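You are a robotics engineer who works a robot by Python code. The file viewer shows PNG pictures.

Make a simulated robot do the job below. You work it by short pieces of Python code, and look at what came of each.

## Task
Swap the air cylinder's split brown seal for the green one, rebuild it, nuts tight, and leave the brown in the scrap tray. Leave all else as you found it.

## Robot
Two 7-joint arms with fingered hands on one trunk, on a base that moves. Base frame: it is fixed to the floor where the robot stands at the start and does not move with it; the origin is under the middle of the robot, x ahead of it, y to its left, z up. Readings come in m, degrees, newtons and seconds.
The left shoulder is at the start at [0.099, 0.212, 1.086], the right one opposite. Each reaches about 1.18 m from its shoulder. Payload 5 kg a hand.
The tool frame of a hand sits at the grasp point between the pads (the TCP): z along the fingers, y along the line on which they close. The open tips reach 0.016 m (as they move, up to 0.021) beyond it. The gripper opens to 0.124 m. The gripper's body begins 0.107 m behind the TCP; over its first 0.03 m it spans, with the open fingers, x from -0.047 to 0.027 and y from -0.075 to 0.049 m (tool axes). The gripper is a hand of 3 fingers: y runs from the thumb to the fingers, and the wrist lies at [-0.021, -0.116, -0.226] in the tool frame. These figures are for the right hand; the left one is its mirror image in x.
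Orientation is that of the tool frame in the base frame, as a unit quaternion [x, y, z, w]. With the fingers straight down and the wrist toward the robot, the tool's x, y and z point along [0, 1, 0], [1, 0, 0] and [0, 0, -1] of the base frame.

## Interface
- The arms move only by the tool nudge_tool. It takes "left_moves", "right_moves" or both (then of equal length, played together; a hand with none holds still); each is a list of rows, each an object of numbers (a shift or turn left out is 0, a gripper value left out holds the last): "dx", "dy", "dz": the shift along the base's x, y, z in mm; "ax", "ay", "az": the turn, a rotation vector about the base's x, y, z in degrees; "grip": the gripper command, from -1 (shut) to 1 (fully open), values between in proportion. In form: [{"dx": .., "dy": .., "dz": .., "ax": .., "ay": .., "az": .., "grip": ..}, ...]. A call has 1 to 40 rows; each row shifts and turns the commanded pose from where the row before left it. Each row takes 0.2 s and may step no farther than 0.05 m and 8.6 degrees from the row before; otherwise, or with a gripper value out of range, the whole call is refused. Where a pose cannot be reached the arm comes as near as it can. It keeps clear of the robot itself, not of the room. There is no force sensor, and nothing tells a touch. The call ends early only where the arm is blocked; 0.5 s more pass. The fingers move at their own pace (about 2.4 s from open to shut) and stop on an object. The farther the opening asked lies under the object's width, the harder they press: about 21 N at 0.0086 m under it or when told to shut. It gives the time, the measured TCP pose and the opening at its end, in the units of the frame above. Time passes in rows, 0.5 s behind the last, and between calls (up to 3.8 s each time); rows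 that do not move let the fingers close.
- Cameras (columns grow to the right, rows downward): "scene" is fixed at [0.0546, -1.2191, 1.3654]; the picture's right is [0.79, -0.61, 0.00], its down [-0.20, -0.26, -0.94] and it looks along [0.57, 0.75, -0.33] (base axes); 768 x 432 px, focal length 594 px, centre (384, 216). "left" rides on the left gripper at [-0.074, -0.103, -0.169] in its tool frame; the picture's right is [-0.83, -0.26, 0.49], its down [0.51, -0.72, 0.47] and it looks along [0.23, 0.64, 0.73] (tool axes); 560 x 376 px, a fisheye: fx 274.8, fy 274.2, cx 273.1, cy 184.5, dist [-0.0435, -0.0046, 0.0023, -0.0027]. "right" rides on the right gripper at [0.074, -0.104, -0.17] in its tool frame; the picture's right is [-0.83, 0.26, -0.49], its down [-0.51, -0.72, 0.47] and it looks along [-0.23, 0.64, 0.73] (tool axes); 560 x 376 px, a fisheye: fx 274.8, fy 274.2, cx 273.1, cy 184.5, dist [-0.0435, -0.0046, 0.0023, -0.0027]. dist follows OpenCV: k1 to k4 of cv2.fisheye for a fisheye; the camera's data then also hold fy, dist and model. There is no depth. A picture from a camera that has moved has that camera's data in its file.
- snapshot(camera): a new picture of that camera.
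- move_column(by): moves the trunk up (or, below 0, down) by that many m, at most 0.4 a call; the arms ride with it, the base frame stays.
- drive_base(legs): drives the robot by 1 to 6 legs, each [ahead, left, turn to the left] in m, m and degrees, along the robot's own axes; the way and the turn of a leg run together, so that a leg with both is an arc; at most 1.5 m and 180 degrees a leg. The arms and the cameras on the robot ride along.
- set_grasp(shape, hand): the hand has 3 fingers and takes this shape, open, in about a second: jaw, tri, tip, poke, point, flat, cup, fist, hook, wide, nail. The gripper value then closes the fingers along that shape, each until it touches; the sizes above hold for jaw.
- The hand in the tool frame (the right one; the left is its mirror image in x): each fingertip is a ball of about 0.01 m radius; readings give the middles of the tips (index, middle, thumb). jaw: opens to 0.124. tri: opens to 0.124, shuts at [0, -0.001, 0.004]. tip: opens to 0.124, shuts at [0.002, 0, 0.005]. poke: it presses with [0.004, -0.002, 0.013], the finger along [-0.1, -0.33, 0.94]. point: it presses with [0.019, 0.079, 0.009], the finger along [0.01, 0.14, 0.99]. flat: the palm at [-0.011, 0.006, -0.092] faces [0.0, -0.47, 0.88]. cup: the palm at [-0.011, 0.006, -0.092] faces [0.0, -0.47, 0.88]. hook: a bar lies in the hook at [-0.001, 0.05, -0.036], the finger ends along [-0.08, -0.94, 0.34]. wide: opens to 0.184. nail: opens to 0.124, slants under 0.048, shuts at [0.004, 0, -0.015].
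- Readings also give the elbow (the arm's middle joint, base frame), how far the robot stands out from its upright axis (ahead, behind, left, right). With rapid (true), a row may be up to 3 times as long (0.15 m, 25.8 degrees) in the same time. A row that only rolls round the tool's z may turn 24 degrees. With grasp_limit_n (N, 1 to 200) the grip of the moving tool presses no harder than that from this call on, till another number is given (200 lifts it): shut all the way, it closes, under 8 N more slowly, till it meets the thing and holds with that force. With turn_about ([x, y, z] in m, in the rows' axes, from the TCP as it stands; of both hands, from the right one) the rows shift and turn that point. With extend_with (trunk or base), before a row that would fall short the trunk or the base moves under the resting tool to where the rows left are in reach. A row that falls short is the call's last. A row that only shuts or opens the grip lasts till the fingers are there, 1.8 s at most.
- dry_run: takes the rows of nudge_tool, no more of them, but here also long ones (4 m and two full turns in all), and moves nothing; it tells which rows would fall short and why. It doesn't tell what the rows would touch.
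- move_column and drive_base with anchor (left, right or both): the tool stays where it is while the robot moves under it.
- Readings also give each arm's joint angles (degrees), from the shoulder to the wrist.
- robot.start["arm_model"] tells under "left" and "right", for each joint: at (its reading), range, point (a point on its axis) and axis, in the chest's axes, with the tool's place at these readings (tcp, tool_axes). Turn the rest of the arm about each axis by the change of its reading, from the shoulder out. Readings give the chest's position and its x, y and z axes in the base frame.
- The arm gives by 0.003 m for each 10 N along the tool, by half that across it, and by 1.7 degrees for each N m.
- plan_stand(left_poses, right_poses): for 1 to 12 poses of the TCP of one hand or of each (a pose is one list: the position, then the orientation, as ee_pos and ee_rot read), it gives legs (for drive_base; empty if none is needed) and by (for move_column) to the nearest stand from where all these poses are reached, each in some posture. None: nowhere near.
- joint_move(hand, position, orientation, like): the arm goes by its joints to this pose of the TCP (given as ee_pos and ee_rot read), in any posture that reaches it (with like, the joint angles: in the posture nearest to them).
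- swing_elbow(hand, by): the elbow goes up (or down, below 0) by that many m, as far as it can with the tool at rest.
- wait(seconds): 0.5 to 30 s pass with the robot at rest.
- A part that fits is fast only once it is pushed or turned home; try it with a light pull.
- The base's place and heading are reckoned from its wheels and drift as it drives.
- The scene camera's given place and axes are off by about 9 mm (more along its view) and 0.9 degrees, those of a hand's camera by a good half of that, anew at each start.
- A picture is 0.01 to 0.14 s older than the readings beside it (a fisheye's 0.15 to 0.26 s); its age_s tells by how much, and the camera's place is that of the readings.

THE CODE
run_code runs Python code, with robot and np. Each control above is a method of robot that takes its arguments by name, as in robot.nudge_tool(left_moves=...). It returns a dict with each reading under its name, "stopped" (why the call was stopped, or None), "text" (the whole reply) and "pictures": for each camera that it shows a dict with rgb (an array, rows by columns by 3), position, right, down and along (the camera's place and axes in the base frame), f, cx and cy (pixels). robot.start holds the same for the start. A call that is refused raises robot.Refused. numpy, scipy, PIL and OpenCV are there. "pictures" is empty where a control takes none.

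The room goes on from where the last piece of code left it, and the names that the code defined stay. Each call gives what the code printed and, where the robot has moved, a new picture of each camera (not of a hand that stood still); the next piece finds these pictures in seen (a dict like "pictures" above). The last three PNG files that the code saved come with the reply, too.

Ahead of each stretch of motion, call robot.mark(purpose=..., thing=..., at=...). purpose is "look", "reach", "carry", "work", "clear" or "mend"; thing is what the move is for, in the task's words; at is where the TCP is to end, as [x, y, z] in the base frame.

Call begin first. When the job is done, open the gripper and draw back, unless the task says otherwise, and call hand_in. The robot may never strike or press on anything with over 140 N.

Request:
begin()

```text
The code runs in /workdir/runs/start0.
clock: 0.0
left_ee_pos: [0.7057, -0.042, 1.0535]
left_ee_rot: [0.707, 0.707, 0.0, 0.0]
left_grip_width: 0.1235
left_shape: jaw
left_fingertips: [[-0.0092, 0.0713, 0.0041], [0.0159, 0.0725, 0.0053], [-0.0007, -0.0726, 0.0014]]
left_joint angles: [118.2, 20.6, -55.7, 111.8, 53.2, -115.2, 69.7]
left_elbow: [0.5563, 0.3525, 1.0409]
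right_ee_pos: [0.4693, -0.6085, 1.0647]
right_ee_rot: [0.707, 0.707, 0.0, 0.001]
right_grip_width: 0.1235
right_shape: jaw
right_fingertips: [[0.009, 0.0712, 0.0048], [-0.016, 0.072, 0.0055], [-0.0001, -0.0717, 0.002]]
right_joint angles: [21.2, 69.1, 63.9, 118.9, 83.4, -104.8, 10.1]
right_elbow: [0.079, -0.6707, 0.9467]
trunk travel left (down, up): [-0.275, 0.288]
robot x, y, heading: [-0.0016, 0.0015, 0.2]
stands out: [0.801, 0.297, 0.438, 0.749]
chest position: [0.0826, -0.0006, 1.0984]
chest axes: [[0.8074, 0.0, -0.59], [0.0, 1.0, 0.0], [0.59, 0.0, 0.8074]]
at 0 s; pictures: scene, right, left
```

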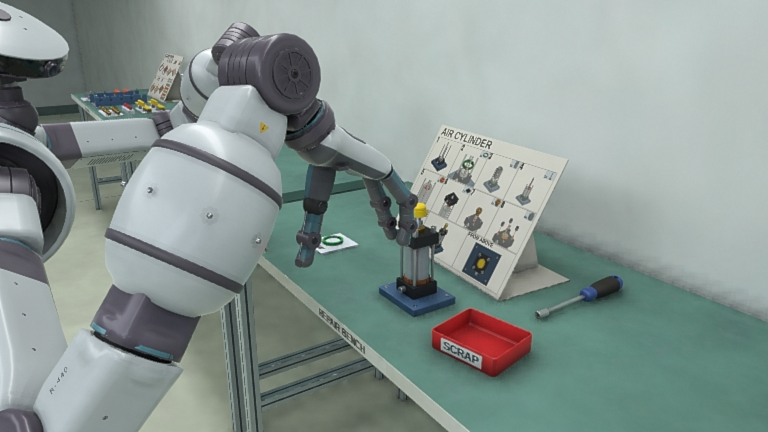

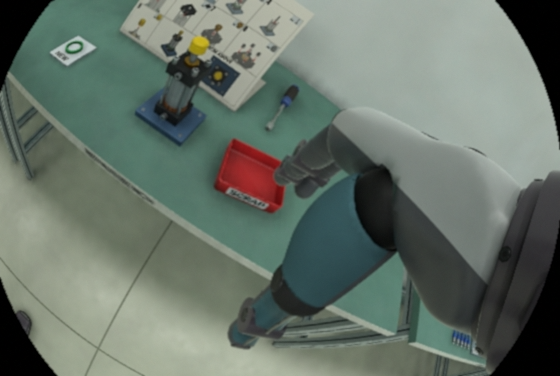

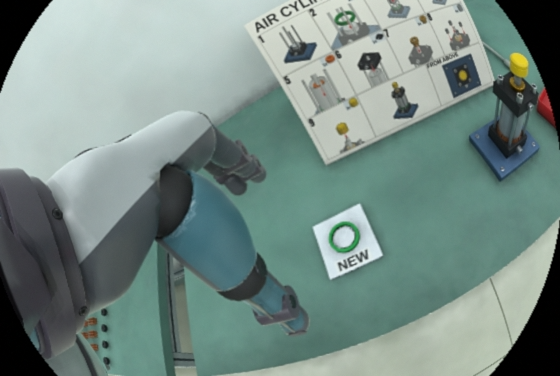

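```python
import numpy as np, cv2
from PIL import Image
print(robot.start.keys())
for k,v in robot.start['pictures'].items():
    print(k,{a:b for a,b in v.items() if a!='rgb'})
print(robot.start['arm_model'])
def crop(p,box,s,name):
    im=Image.fromarray(p['rgb'] if isinstance(p,dict) else p).crop(box)
    im=im.resize((int(im.width*s),int(im.height*s)),Image.LANCZOS); im.save(name)
P=robot.start['pictures']
crop(P['scene'],(360,110,640,390),4,'a.png')
crop(P['left'],(240,0,560,200),4,'b.png')
crop(P['right'],(100,0,340,220),4.5,'c.png')
```

```text
dict_keys(['stopped', 'text', 'clock', 'left_ee_pos', 'left_ee_rot', 'left_grip_width', 'left_shape', 'left_fingertips', 'left_joint angles', 'left_elbow', 'right_ee_pos', 'right_ee_rot', 'right_grip_width', 'right_shape', 'right_fingertips', 'right_joint angles', 'right_elbow', 'trunk travel left (down, up)', 'robot x, y, heading', 'stands out', 'chest position', 'chest axes', 'pictures', 'arm_model'])
scene {'position': array([ 0.0546, -1.2191,  1.3654]), 'right': array([ 0.7933, -0.6088,  0.    ]), 'down': array([-0.202 , -0.2632, -0.9433]), 'along': array([ 0.5743,  0.7484, -0.3318]), 'f': 593.5, 'cx': 384.0, 'cy': 216.0, 'age_s': 0.071}
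right {'position': array([ 0.3661, -0.535 ,  1.2347]), 'right': array([ 0.2615, -0.8294,  0.4937]), 'down': array([-0.7215, -0.5077, -0.4708]), 'along': array([ 0.6412, -0.2331, -0.7312]), 'f': 274.8, 'cx': 273.1, 'cy': 184.5, 'fy': 274.2, 'dist': array([-0.0435, -0.0046,  0.0023, -0.0027]), 'model': 'fisheye', 'age_s': 0.237}
left {'position': array([ 0.6017, -0.1155,  1.2209]), 'right': array([-0.2614, -0.8306, -0.4918]), 'down': array([-0.7221,  0.5063, -0.4713]), 'along': array([ 0.6405,  0.232 , -0.7321]), 'f': 274.8, 'cx': 273.1, 'cy': 184.5, 'fy': 274.2, 'dist': array([-0.0435, -0.0046,  0.0023, -0.0027]), 'model': 'fisheye', 'age_s': 0.213}
{'left': {'at': [118.15, 20.59, -55.71, 111.77, 53.15, -115.17, 69.66], 'range': [[-66.0, 170.0], [-23.0, 147.0], [-147.0, 147.0], [2.0, 144.0], [-164.0, 164.0], [-115.0, 115.0], [-172.0, 172.0]], 'point': [[0.02, 0.1279, 0.0], [0.02, 0.2117, 0.0], [0.1384, 0.2622, 0.0634], [0.4145, 0.3521, 0.2341], [0.3974, 0.2336, 0.3173], [0.3027, -0.0212, 0.4448], [0.3554, -0.0212, 0.4288]], 'axis': [[0.0, -1.0, 0.0], [-0.4718, 0.0, 0.8817], [-0.8254, -0.3516, -0.4417], [0.5645, -0.5274, -0.635], [0.3151, 0.8487, -0.4247], [-0.272, -0.348, -0.8972], [-0.9569, -0.0005, 0.2903]], 'slides': [False, False, False, False, False, False, False], 'tcp': [0.5292, -0.0425, 0.3309], 'tool_axes': [[-0.0006, 1.0, -0.0003], [0.8077, 0.0007, 0.5895], [0.5895, 0.0001, -0.8077]]}, 'right': {'at': [21.23, 69.05, 63.87, 118.89, 83.45, -104.82, 10.15], 'range': [[-66.0, 170.0], [-23.0, 147.0], [-147.0, 147.0], [2.0, 144.0], [-164.0, 164.0], [-115.0, 115.0], [-172.0, 172.0]], 'point': [[0.02, -0.128, 0.0], [0.02, -0.2117, 0.0], [0.0386, -0.3458, -0.0478], [0.0858, -0.6701, -0.1256], [0.0961, -0.6809, 0.0194], [0.1054, -0.6298, 0.3152], [0.158, -0.6298, 0.2992]],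 'axis': [[0.0, -1.0, 0.0], [-0.9321, 0.0, -0.3622], [0.1295, -0.9339, -0.3332], [-0.9858, -0.1574, 0.0582], [0.0309, 0.1702, 0.9849], [0.0513, -0.9844, 0.1685], [0.9571, 0.0003, -0.2899]], 'slides': [False, False, False, False, False, False, False], 'tcp': [0.3319, -0.6084, 0.2014], 'tool_axes': [[-0.0003, 1.0, 0.0001], [0.8075, 0.0002, 0.5899], [0.5899, 0.0002, -0.8075]]}}
at 0 s; pictures: a.png, b.png, c.png
```

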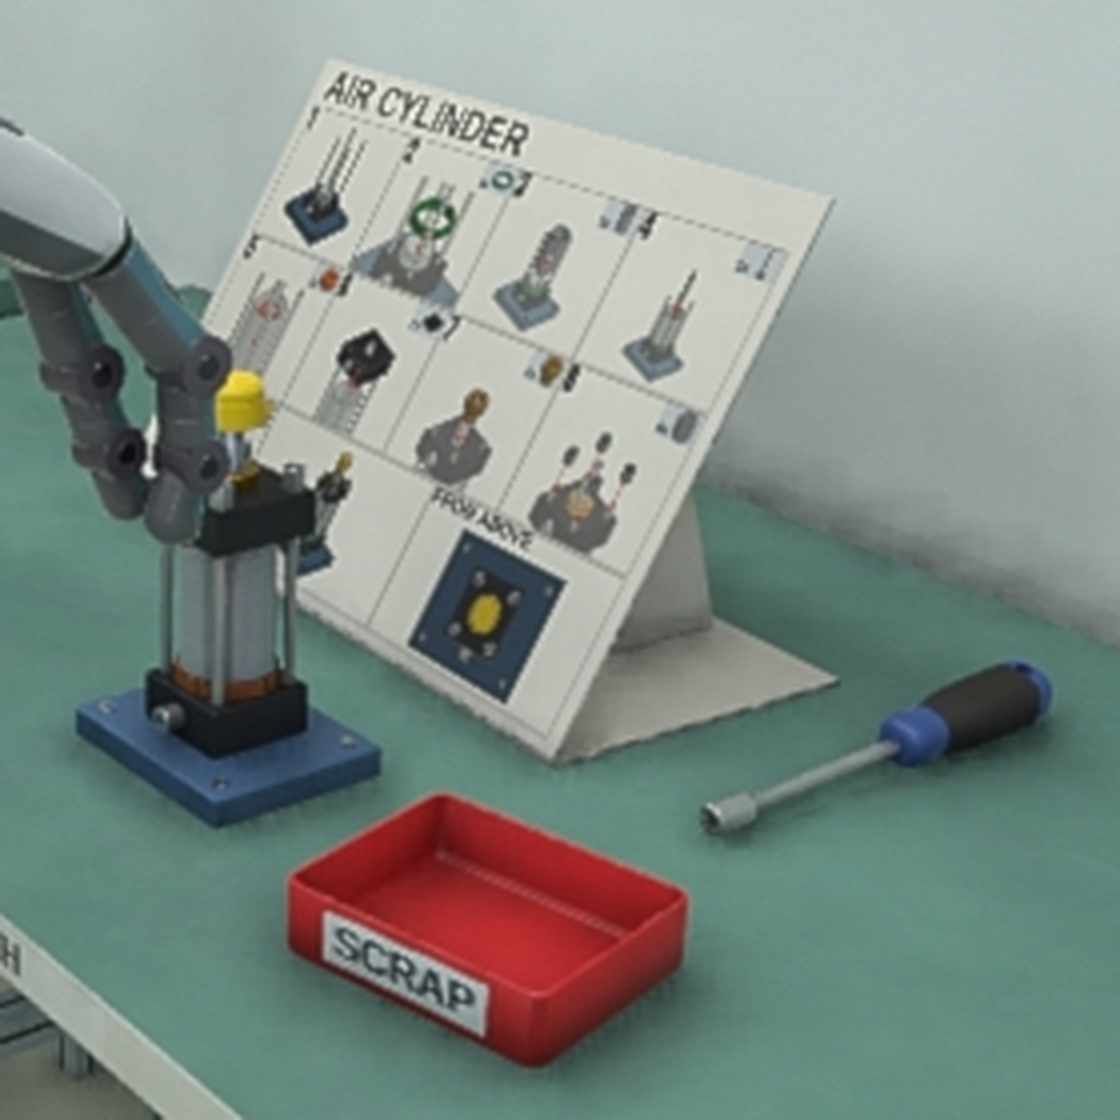

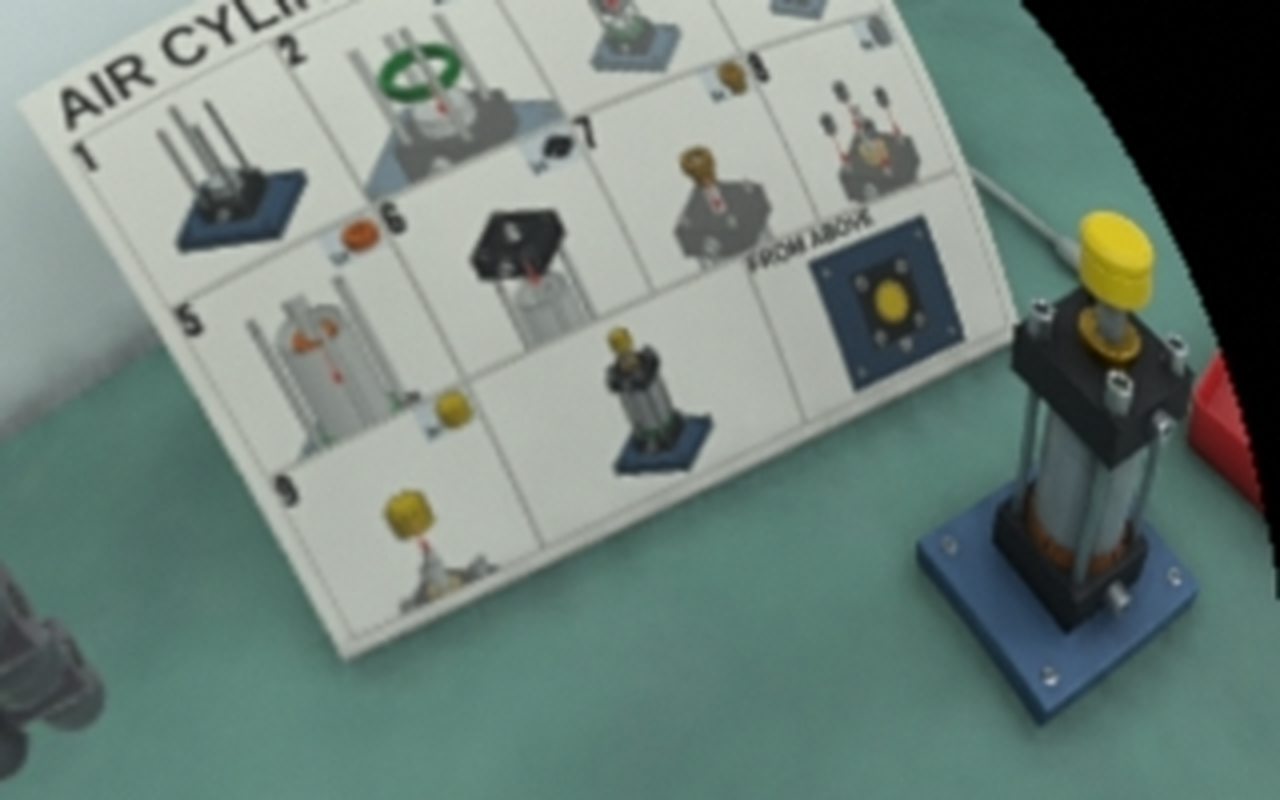

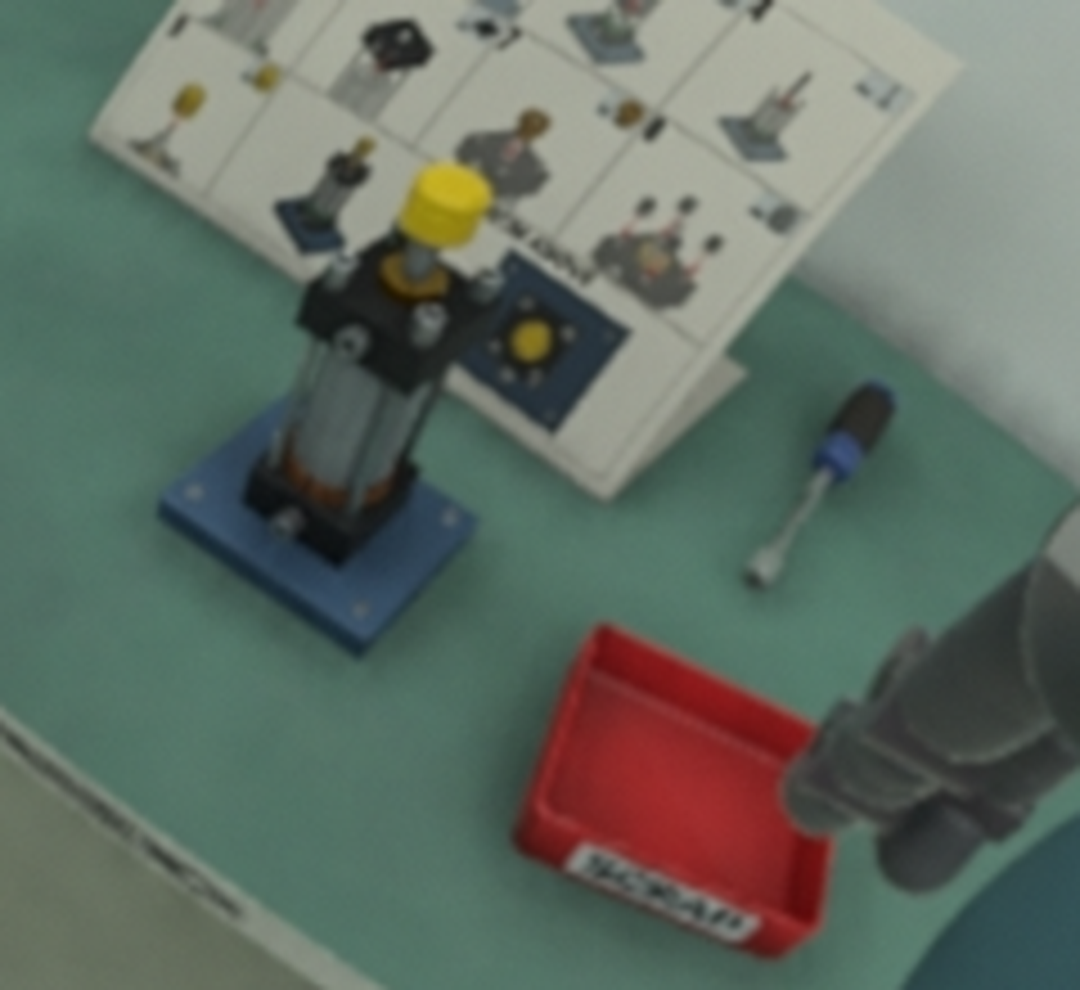

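```python
from scipy.spatial.transform import Rotation as Rot
from scipy.optimize import least_squares
def Rc(p): return np.array([p['right'],p['down'],p['along']])
def ray(p,u,v):
    if p.get('model')=='fisheye':
        x=(u-p['cx'])/p['f']; y=(v-p['cy'])/p['fy']; td=np.hypot(x,y); k=p['dist']; t=td
        for i in range(20):
            t=td/(1+k[0]*t**2+k[1]*t**4+k[2]*t**6+k[3]*t**8)
        d=np.array([np.sin(t)*x/max(td,1e-9),np.sin(t)*y/max(td,1e-9),np.cos(t)])
    else:
        d=np.array([(u-p['cx'])/p['f'],(v-p['cy'])/p['f'],1.]); d/=np.linalg.norm(d)
    d=Rc(p).T@d
    return np.array(p['position']),d/np.linalg.norm(d)
def proj(p,X):
    X=np.asarray(X,float); c=(X-p['position'])@Rc(p).T
    if p.get('model')=='fisheye':
        r=np.hypot(c[...,0],c[...,1]); t=np.arctan2(r,c[...,2]); k=p['dist']
        td=t*(1+k[0]*t**2+k[1]*t**4+k[2]*t**6+k[3]*t**8); s=td/np.maximum(r,1e-12)
        return np.stack([p['cx']+p['f']*c[...,0]*s,p['cy']+p['fy']*c[...,1]*s],-1)
    return np.stack([p['cx']+p['f']*c[...,0]/c[...,2],p['cy']+p['f']*c[...,1]/c[...,2]],-1)
def tri(obs):
    A=np.zeros((3,3));b=np.zeros(3)
    for p,uv in obs:
        o,d=ray(p,*uv);M=np.eye(3)-np.outer(d,d);A+=M;b+=M@o
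    X=np.linalg.solve(A,b)
    return X,[np.round(proj(p,X)-uv,1) for p,uv in obs]
def onz(p,uv,z):
    o,d=ray(p,*uv);return o+d*(z-o[2])/d[2]
def avg(cam,n=8):
    ps=[robot.snapshot(camera=cam)['pictures'][cam] for i in range(n)]
    p=dict(ps[-1]); p['rgb']=np.clip(np.mean([q['rgb'].astype(float) for q in ps],0)+.5,0,255).astype(np.uint8); 
    return p
S0=avg('scene');L0=avg('left');R0=avg('right')
print(L0['position'],R0['position'])
crop(S0,(410,120,580,310),6,'a.png')
crop(L0,(240,0,560,200),4.5,'b.png')
crop(R0,(110,0,330,160),6,'c.png')
```

```text
[ 0.6017 -0.1155  1.2209] [ 0.3661 -0.535   1.2347]
at 0 s; pictures: a.png, b.png, c.png
```

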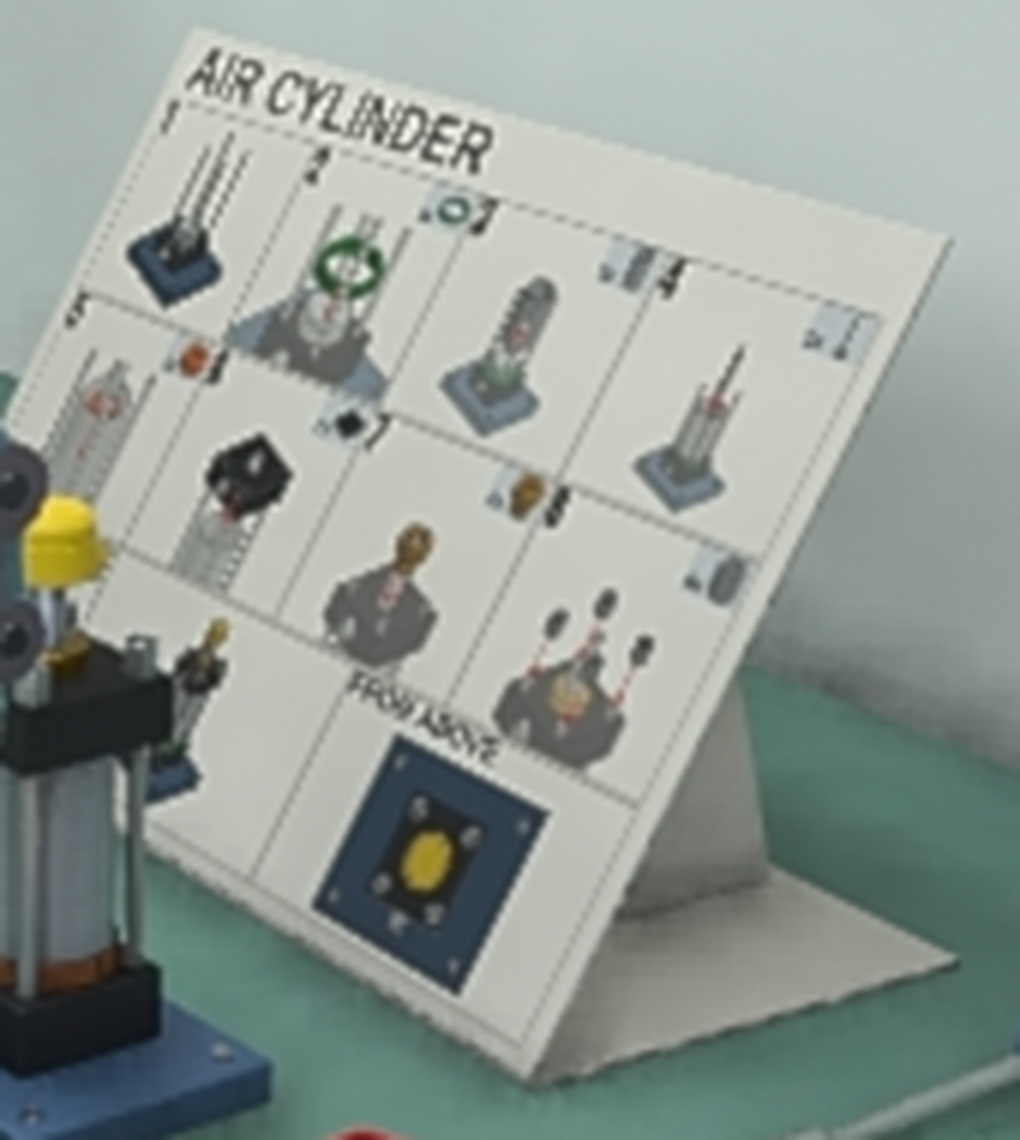

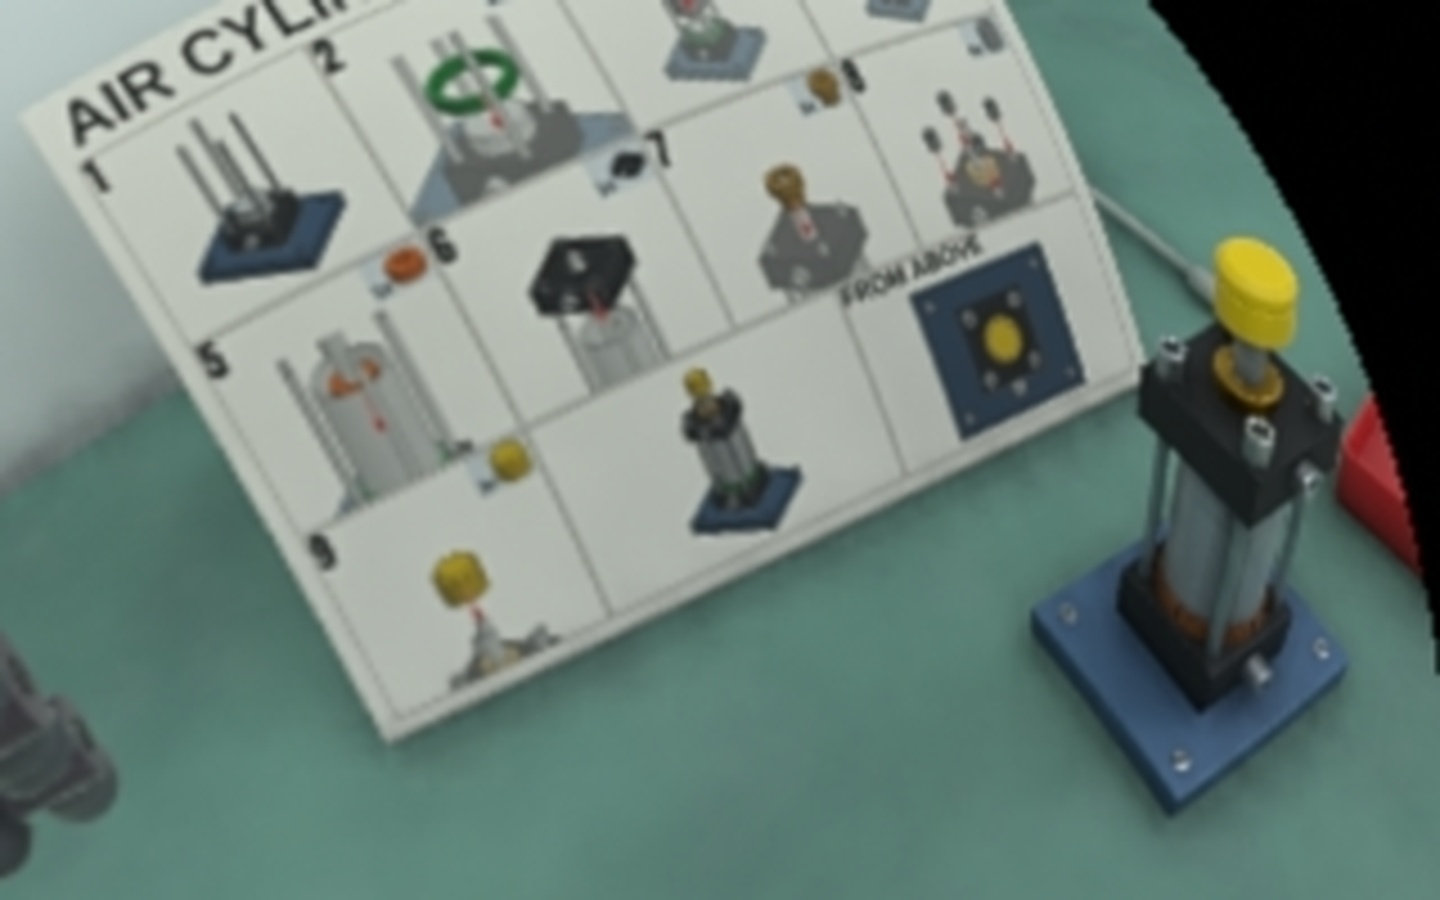

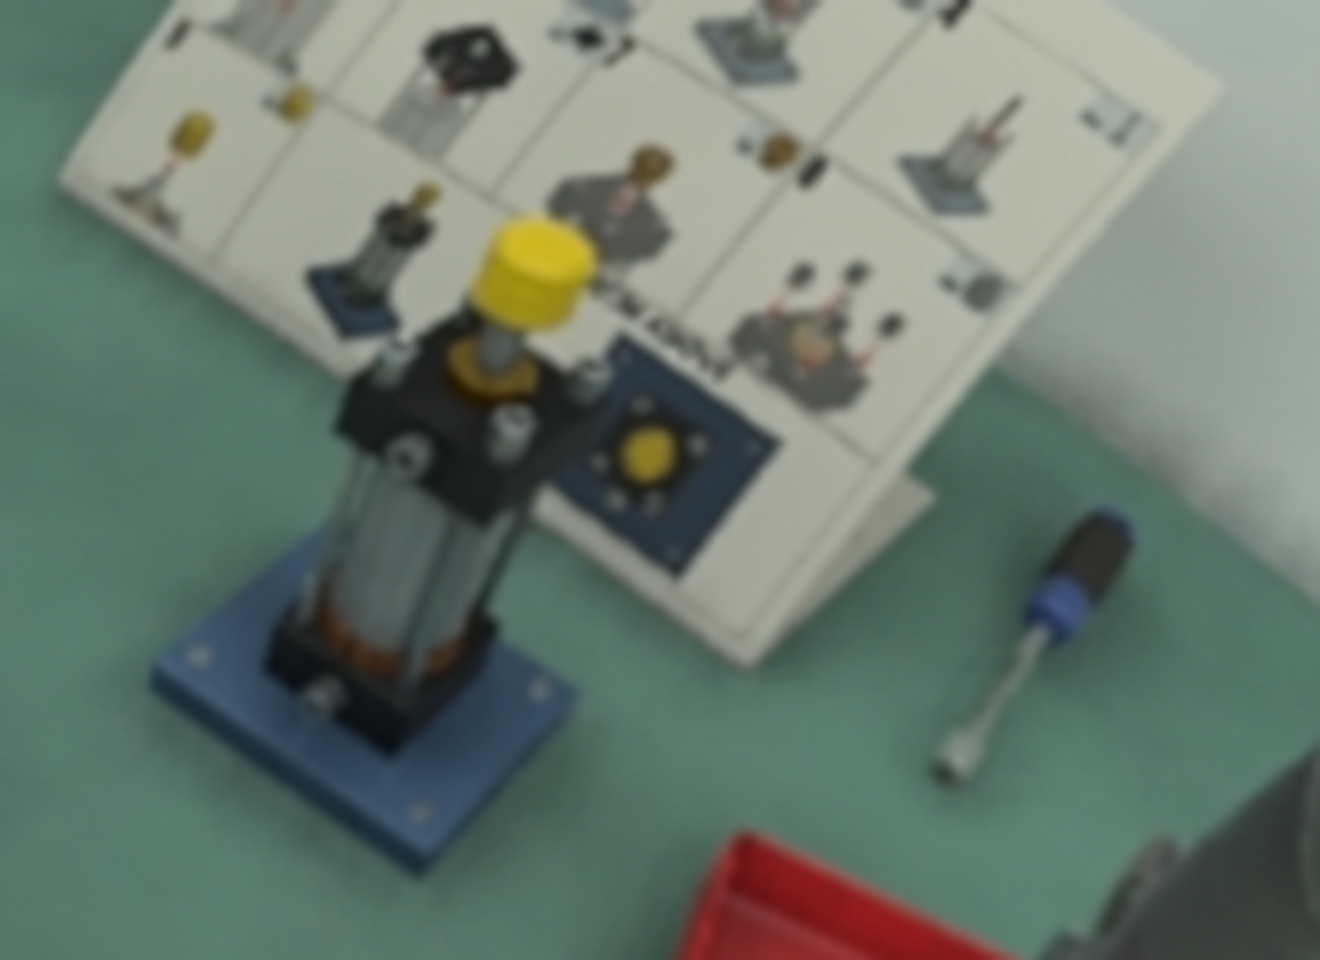

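```python
np.set_printoptions(precision=4,suppress=True)
for n,o in dict(yel=[(S0,(420,205.8)),(L0,(519.1,60)),(R0,(200.8,41.7))],
  FL=[(S0,(386.8,286.5)),(L0,(502.4,169.1)),(R0,(143.2,109.2))],
  FR=[(S0,(415.5,305.8)),(L0,(534,144)),(R0,(180.2,135))],
  BR=[(S0,(447,295.2)),(R0,(200,115))],
  nutFR=[(L0,(240+1323/4.5,388/4.5)),(R0,(110+513/6,421/6))],
  nutFL=[(L0,(240+1259/4.5,430/4.5)),(R0,(110+398/6,352/6))],
  sock=[(S0,(360+712/4,110+818/4)),(R0,(110+948/6,773/6))],
  hend=[(S0,(360+1035/4,110+683/4)),(R0,(110+1110/6,520/6))],
  green=[(S0,(332.5,241)),(L0,(345,237))],
  cardFR=[(S0,(360+555/4,110+762/4)),(R0,(110+748/6,668/6))],
  cardFL=[(L0,(240+388/4.5,743/4.5)),(R0,(110+58/6,182/6))],
  cardTR=[(S0,(360+835/4,110+198/4)),(R0,(110+1226/6,85/6))],
  cardTL=[(S0,(360+330/4,110+60/4)),(L0,(240+18/4.5,115/4.5))],
  trayBL=[(S0,(360+440/4,110+793/4)),(R0,(100+603/4.5,627/4.5))],
  trayFL=[(S0,(360+290/4,110+880/4)),(R0,(100+530/4.5,810/4.5))],
  trayFR=[(S0,(360+535/4,110+997/4)),(R0,(100+810/4.5,925/4.5))],
  ).items(): print(n,*tri(o))
crop(S0,(370,190,470,325),8,'a.png')
crop(L0,(460,40,560,190),7,'b.png')
crop(L0,(300,195,400,290),8,'c.png')
```

```text
yel [ 0.7593 -0.408   1.0031] [array([-1.8,  2.8]), array([-0.5, -1.8]), array([ 1.5, -1.8])]
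FL [ 0.7206 -0.3572  0.8275] [array([-1. ,  1.4]), array([0.4, 1. ]), array([ 1.5, -2. ])]
FR [ 0.7144 -0.4547  0.8269] [array([-1. ,  1.3]), array([0.4, 1.1]), array([ 1.6, -2. ])]
BR [ 0.7881 -0.4615  0.8283] [array([-1.6,  1.7]), array([ 1.5, -1.6])]
nutFR [ 0.7344 -0.4279  0.961 ] [array([0.2, 1.1]), array([ 0.7, -0.6])]
nutFL [ 0.7374 -0.3858  0.9607] [array([0.3, 1.7]), array([ 1. , -0.8])]
sock [ 0.8829 -0.6095  0.8176] [array([-1.6,  2.2]), array([ 1.4, -1.5])]
hend [ 1.1249 -0.6258  0.8233] [array([-0.9,  1.9]), array([ 0.9, -1. ])]
green [ 0.7765 -0.0716  0.8259] [array([ 0., -0.]), array([-0. ,  0.1])]
cardFR [ 0.8768 -0.5183  0.8122] [array([-1.3,  1.7]), array([ 1.2, -1.3])]
cardFL [ 0.9271 -0.0982  0.8145] [array([0.1, 1. ]), array([ 0.6, -0.4])]
cardTR [ 1.0349 -0.5376  1.0786] [array([-0.4,  2.2]), array([ 0.9, -1.4])]
cardTL [ 1.0855 -0.1182  1.0778] [array([-0.6,  2. ]), array([-1.6, -2.2])]
trayBL [ 0.7605 -0.5509  0.8467] [array([-1.6,  1.8]), array([ 1.5, -1.6])]
trayFL [ 0.6571 -0.5627  0.8438] [array([-2.5,  2.1]), array([ 2.2, -2.2])]
trayFR [ 0.6758 -0.6878  0.8447] [array([-1.4,  1.4]), array([ 1.1, -1.2])]
at 0 s; pictures: a.png, b.png, c.png
```

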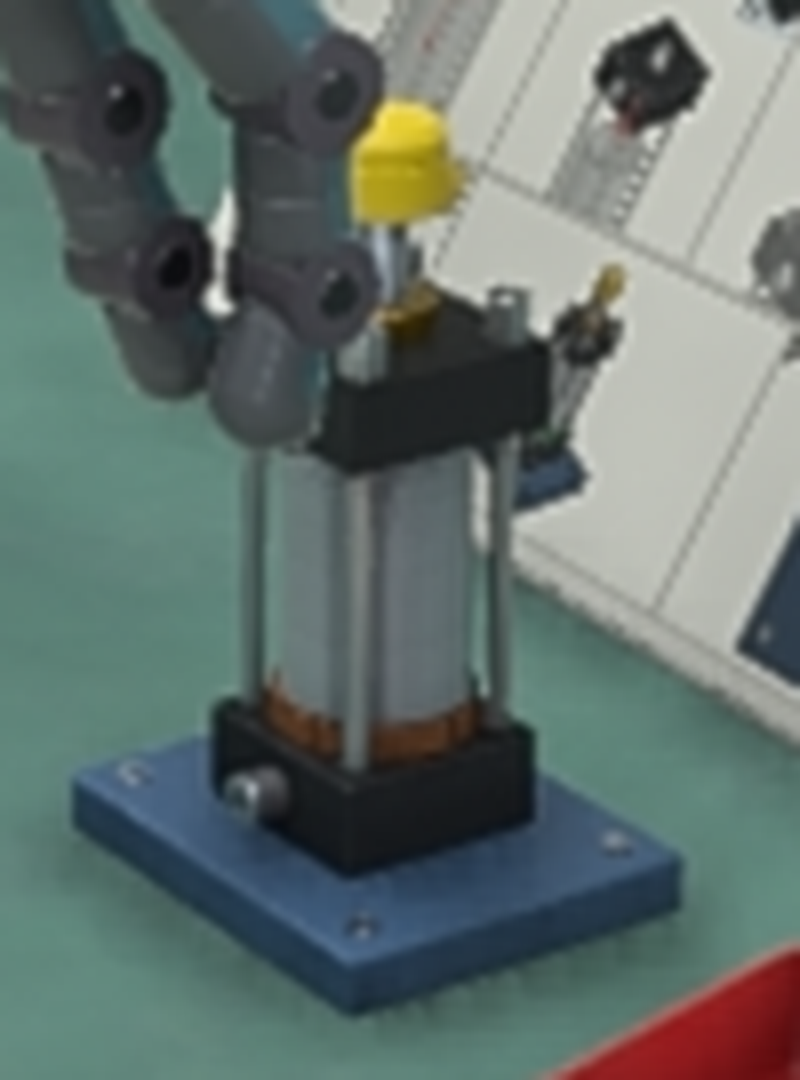

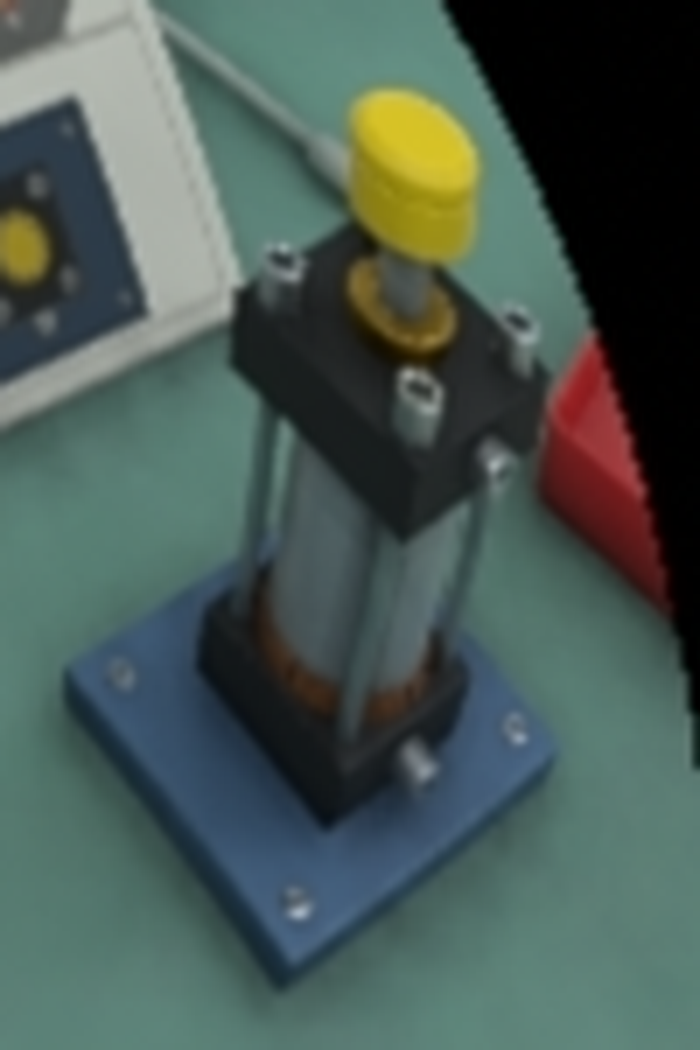

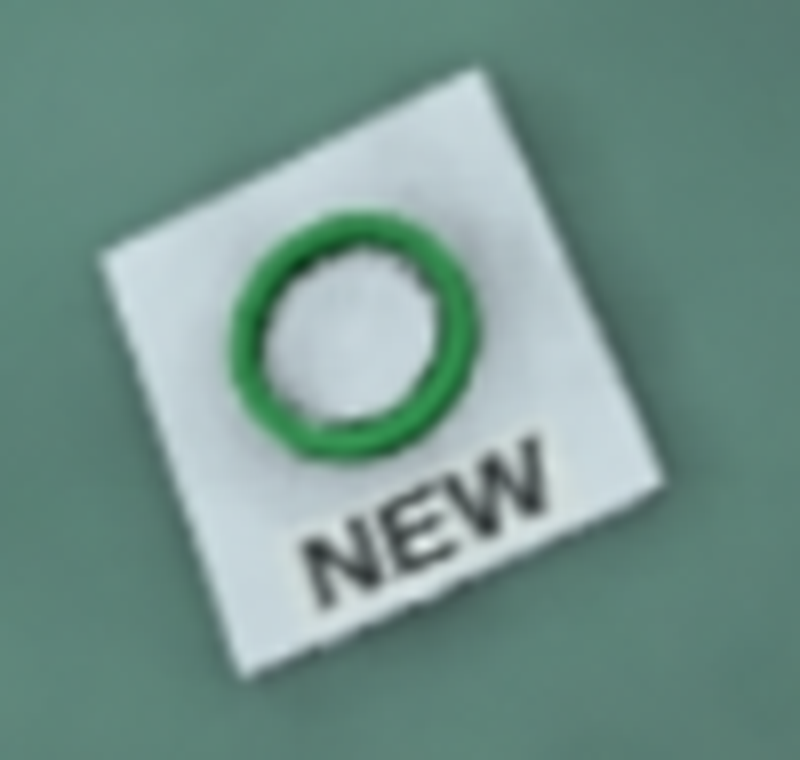

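```python
for uv in [(265,258),(360,338),(470,431)]: print('edge',onz(S0,uv,0.815))
for uv in [(560,238),(700,300),(767,325),(330,185)]: print('back',onz(S0,uv,0.815))
for uv in [(20,88),(170,212),(272,276),(390,335)]: print('edgeR',onz(R0,uv,0.815))
g=[(300+230/8,195+350/8),(300+480/8,195+325/8),(300+360/8,195+210/8),(300+345/8,195+465/8)]
print([onz(L0,u,0.82) for u in g])
g=[(300+265/8,195+350/8),(300+438/8,195+325/8)]
print([onz(L0,u,0.82) for u in g])
AM=robot.start['arm_model']
def T_(R,t):
    T=np.eye(4);T[:3,:3]=R;T[:3,3]=t;return T
def fk(h,q,allp=False):
    m=AM[h];T=np.eye(4);pts=[]
    for i in range(7):
        a=np.array(m['axis'][i]);a=a/np.linalg.norm(a);p=np.array(m['point'][i])
        pts.append(T[:3,:3]@p+T[:3,3])
        R=Rot.from_rotvec(a*np.radians(q[i]-m['at'][i])).as_matrix()
        T=T@T_(R,p-R@p)
    T0=T_(Rot.from_matrix(np.array(m['tool_axes']).T).as_matrix(),m['tcp'])
    return (T@T0,np.array(pts)) if allp else T@T0
def chestT(r): return T_(Rot.from_matrix(np.array(r['chest axes']).T).as_matrix(),r['chest position'])
r=robot.start
print((chestT(r)@fk('right',r['right_joint angles'])))
def Rdown(yaw): # fingers down, tool y at heading yaw
    return Rot.from_euler('z',yaw,degrees=True)*Rot.from_quat([0.70711,0.70711,0,0])
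def pose(p,R): return list(map(float,p))+list(map(float,R.as_quat()))
C=np.array([0.757,-0.409,0.95])
res=robot.plan_stand(left_poses=[pose(C+[0,0,0.21],Rdown(a)) for a in range(-180,180,30)])
print(res['text'])
res=robot.plan_stand(right_poses=[pose(C+[0,0,0.21],Rdown(a)) for a in range(-180,180,30)])
print(res['text'])
res=robot.dry_run(right_moves=[dict(dx=290,dy=200,dz=100),dict(az=90),dict(az=90),dict(az=90)])
print(res['text'])
```

```text
edge [ 0.6083 -0.0427  0.815 ]
edge [ 0.5788 -0.4664  0.815 ]
edge [ 0.5581 -0.7575  0.815 ]
back [ 1.2582 -0.3816  0.815 ]
back [ 1.1997 -0.7613  0.815 ]
back [ 1.198  -0.8843  0.815 ]
back [1.0533 0.3736 0.815 ]
edgeR [ 0.5922 -0.0577  0.815 ]
edgeR [ 0.5636 -0.5165  0.815 ]
edgeR [ 0.5479 -0.7252  0.815 ]
edgeR [ 0.519  -1.0739  0.815 ]
[array([ 0.7905, -0.0458,  0.82  ]), array([ 0.7685, -0.0934,  0.82  ]), array([ 0.8041, -0.0821,  0.82  ]), array([ 0.7561, -0.0576,  0.82  ])]
[array([ 0.7867, -0.0524,  0.82  ]), array([ 0.773 , -0.0859,  0.82  ])]
[[-0.0004  1.      0.0003  0.4695]
 [ 1.      0.0004 -0.0018 -0.6092]
 [-0.0018  0.0003 -1.      1.0656]
 [ 0.      0.      0.      1.    ]]
legs: [[0.225, -0.225, 0.0]]
by: 0.1
legs: [[0.15, 0.0, 0.0]]
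by: 0.0
right hand would fall short: row 3, 4 (row 3: joint 2, 5, 6 at its end (1 is at the shoulder); short by 0.002 m and 47.0 degrees; another posture of the arm reaches the last pose; with extend_with the robot looks for a place from which the rows are in reach)
right fingertips at the last pose, as now bent (base frame): [[0.769, -0.479, 1.161], [0.744, -0.48, 1.16], [0.76, -0.336, 1.163]]
at 0 s; pictures: scene
```

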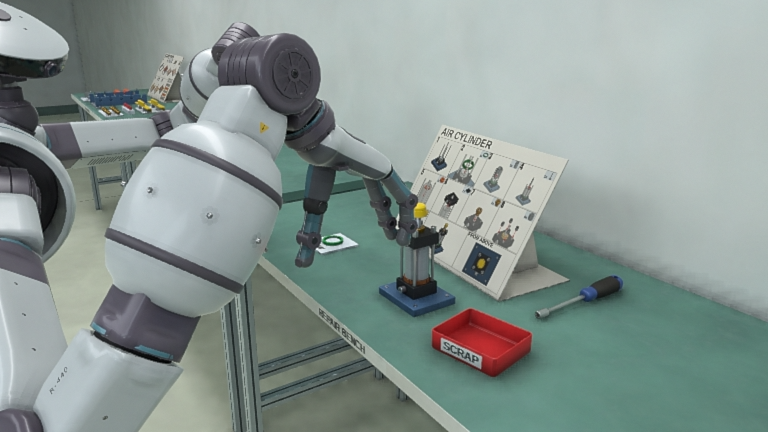

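```python
def ik(h,Tc,p,R,q0,w=0.002,margin=2):
    lim=np.array(AM[h]['range']);lo=lim[:,0]+margin;hi=lim[:,1]-margin
    Tt=np.linalg.inv(Tc)@T_(R.as_matrix(),p)
    q=np.clip(np.array(q0,float),lo,hi)
    m=AM[h];A=np.array(m['axis']);A/=np.linalg.norm(A,axis=1)[:,None];Pp=np.array(m['point'])
    T0=T_(Rot.from_matrix(np.array(m['tool_axes']).T).as_matrix(),m['tcp'])
    for it in range(40):
        T=np.eye(4);ax=[];pt=[]
        for i in range(7):
            ax.append(T[:3,:3]@A[i]);pt.append(T[:3,:3]@Pp[i]+T[:3,3])
            Ri=cv2.Rodrigues(A[i]*np.radians(q[i]-m['at'][i]))[0]
            T=T@T_(Ri,Pp[i]-Ri@Pp[i])
        T=T@T0
        e=np.r_[Tt[:3,3]-T[:3,3],0.3*cv2.Rodrigues(Tt[:3,:3]@T[:3,:3].T)[0].ravel()]
        if np.linalg.norm(e)<2e-4: break
        J=np.array([np.r_[np.cross(a,T[:3,3]-b),0.3*a] for a,b in zip(ax,pt)]).T
        W=np.ones(7)
        for k in range(3):
            Jw=J*W; dq=W*(Jw.T@np.linalg.solve(Jw@Jw.T+1e-4*np.eye(6),e))
            bad=((q<=lo+1e-6)&(dq<0))|((q>=hi-1e-6)&(dq>0))
            if not bad.any():break
            W[bad]=0
        dq=np.degrees(dq);dq*=min(1,20/max(1e-9,np.abs(dq).max()))
        q=np.clip(q+dq,lo,hi)
    return q,np.linalg.norm(e)
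def chest(dx,dy,dz,pitch=36.15): return T_(Rot.from_euler('y',pitch,degrees=True).as_matrix(),[0.0826+dx,dy,1.0984+dz])
def yawrange(h,Tc,p,q0,y0):
    q,e=ik(h,Tc,p,Rdown(y0),q0)
    q,e=ik(h,Tc,p,Rdown(y0),q)
    if e>1e-3: return None
    out=[]
    for s in (-1,1):
        qq=q;y=y0
        while abs(y-y0)<360:
            q2,e=ik(h,Tc,p,Rdown(y+s*10),qq)
            if e>1e-3 or np.abs(q2-qq).max()>35: break
            qq=q2;y+=s*10
        out.append((y,np.round(qq)))
    return out
ql=robot.start['left_joint angles'];qr=robot.start['right_joint angles']
for dx,dy,dz,pt in [(0.1,-0.4,0.28,36),(0.1,-0.4,0.28,0),(0.1,-0.4,0.15,36),(0.2,-0.4,0.28,10),(0.15,-0.3,0.2,20),(0.1,-0.4,0.0,36)]:
    print(dx,dy,dz,pt)
    for z in (1.16,0.96):
        print('  ',z,yawrange('left',chest(dx,dy,dz,pt),[0.757,-0.409,z],ql,-20))
```

```text
0.1 -0.4 0.28 36
   1.16 [(-240, array([ 141.,   14., -106.,   93.,  114., -113., -163.])), (110, array([ 168.,   -5., -141.,   96.,  137.,  -84.,  170.]))]
   0.96 [(-250, array([ 118.,   14., -102.,   92.,   88., -113., -170.])), (80, array([ 118.,   16., -103.,  101.,   71., -113.,  167.]))]
0.1 -0.4 0.28 0
   1.16 [(-250, array([ 104.,   14., -106.,   97.,  109., -113., -170.])), (110, array([ 132.,   -6., -143.,   97.,  138.,  -81.,  170.]))]
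   0.96 [(-250, array([  84.,   13., -106.,   92.,   90., -109., -169.])), (80, array([  81.,   16., -103.,  101.,   70., -113.,  167.]))]
0.1 -0.4 0.15 36
   1.16 [(-230, array([ 157.,   12., -113.,   88.,  132., -113., -162.])), (100, array([ 165.,    9., -119.,   96.,  122., -106.,  170.]))]
   0.96 [(-250, array([ 133.,   14., -105.,   96.,  102., -113., -169.])), (80, array([ 133.,   16., -104.,  105.,   86., -113.,  167.]))]
0.2 -0.4 0.28 10
   1.16 [(-260, array([ 113.,   16., -102.,  113.,  109., -113., -164.])), (60, array([ 114.,   18., -101.,  125.,   87., -113.,  164.]))]
   0.96 [(-270, array([  97.,   13., -111.,  111.,   85., -107., -170.])), (60, array([  91.,   18., -107.,  120.,   63., -113.,  165.]))]
0.15 -0.3 0.2 20
   1.16 [(-250, array([ 133.,    3., -105.,   92.,  122., -113., -166.])), (120, array([ 163.,  -18., -143.,   90.,  161.,  -88.,  170.]))]
   0.96 [(-260, array([ 111.,    3., -104.,   95.,   97., -113., -168.])), (70, array([ 111.,    5., -104.,  104.,   80., -113.,  169.]))]
0.1 -0.4 0.0 36
   1.16 [(-180, array([ 160.,   16., -107.,   75.,  156., -113., -118.])), (60, array([ 167.,   18., -101.,  100.,  102., -113.,  132.]))]
   0.96 [(-240, array([ 151.,   13., -110.,   92.,  122., -113., -167.])), (100, array([ 166.,    6., -126.,   98.,  124.,  -97.,  169.]))]
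at 0 s; pictures: none, as the robot has not moved
```

```python
LOG=[]
robot.mark(purpose="reach",thing="air cylinder",at=[0.82,-0.41,1.30])
r=robot.move_column(by=0.24)
print(r['text'])
```

```text
clock: 3.5
left_ee_pos: [0.7067, -0.0424, 1.2919]
left_ee_rot: [0.707, 0.707, -0.002, 0.0]
left_grip_width: 0.1235
left_shape: jaw
left_fingertips: [[-0.0092, 0.0713, 0.0041], [0.0159, 0.0725, 0.0053], [-0.0007, -0.0726, 0.0014]]
left_joint angles: [94.1, 16.2, -49.6, 103.8, 44.0, -114.9, 59.0]
left_elbow: [0.5018, 0.3171, 1.247]
right_ee_pos: [0.4714, -0.6082, 1.3037]
right_ee_rot: [0.707, 0.708, 0.0, -0.003]
right_grip_width: 0.1234
right_shape: jaw
right_fingertips: [[0.009, 0.0712, 0.0048], [-0.016, 0.072, 0.0055], [-0.0001, -0.0717, 0.002]]
right_joint angles: [22.4, 68.9, 43.0, 114.4, 77.3, -105.9, 9.7]
right_elbow: [0.0798, -0.6667, 1.1807]
trunk travel left (down, up): [-0.515, 0.048]
robot x, y, heading: [-0.0015, 0.0015, 0.2]
stands out: [0.802, 0.26, 0.404, 0.748]
chest position: [0.0228, -0.0003, 1.3372]
chest axes: [[0.9556, 0.0001, -0.2945], [-0.0001, 1.0, 0.0002], [0.2945, -0.0002, 0.9556]]
at 3 s; pictures: scene, right, left
```

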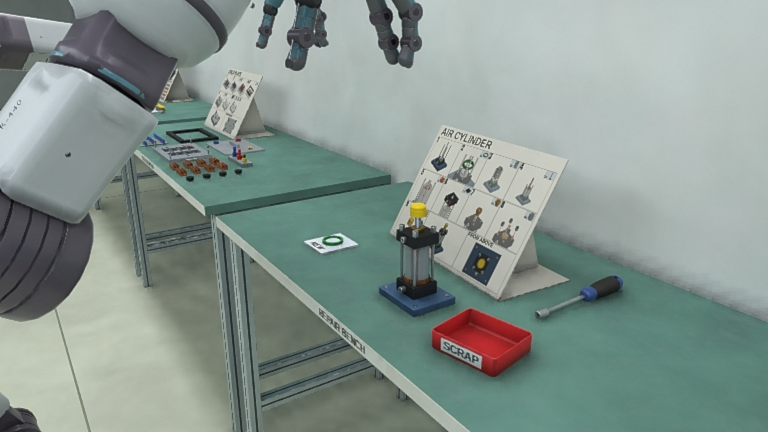

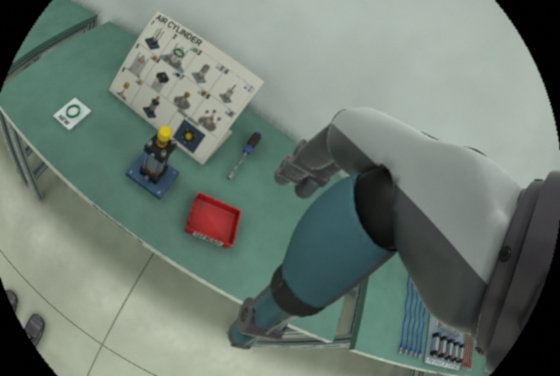

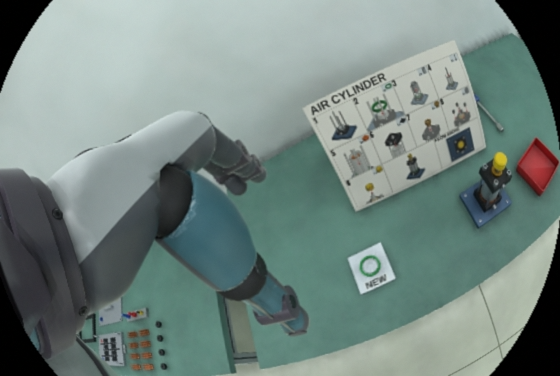

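```python
S1=avg('scene');L1=avg('left');R1=avg('right')
for uv in [(35,330),(10,300),(60,372),(120,374),(150,254),(200,374),(40,196),(330,345)]: print(uv,onz(R1,uv,0.0))
for uv in [(480,372),(540,320)]: print(uv,onz(L1,uv,0.0))
for uv in [(146,286),(402,400),(380,378)]: print(uv,onz(S1,uv,0.0))
crop(R1,(0,0,560,376),2.4,'a.png')
crop(S1,(370,190,470,325),8,'b.png')
crop(S1,(520,260,640,335),9,'c.png')
```

```text
(35, 330) [ 0.0042 -0.0829  0.    ]
(10, 300) [0.0405 0.1277 0.    ]
(60, 372) [-0.1274 -0.2896  0.    ]
(120, 374) [ 0.0688 -0.5865  0.    ]
(150, 254) [ 0.7681 -0.4773  0.    ]
(200, 374) [ 0.2607 -0.9742  0.    ]
(40, 196) [0.6686 0.28   0.    ]
(330, 345) [ 0.6834 -1.7612  0.    ]
(480, 372) [ 0.1388 -0.3219  0.    ]
(540, 320) [ 0.1511 -0.7488  0.    ]
(146, 286) [0.7707 1.744  0.    ]
(402, 400) [1.2264 0.199  0.    ]
(380, 378) [1.2451 0.358  0.    ]
at 3 s; pictures: a.png, b.png, c.png
```

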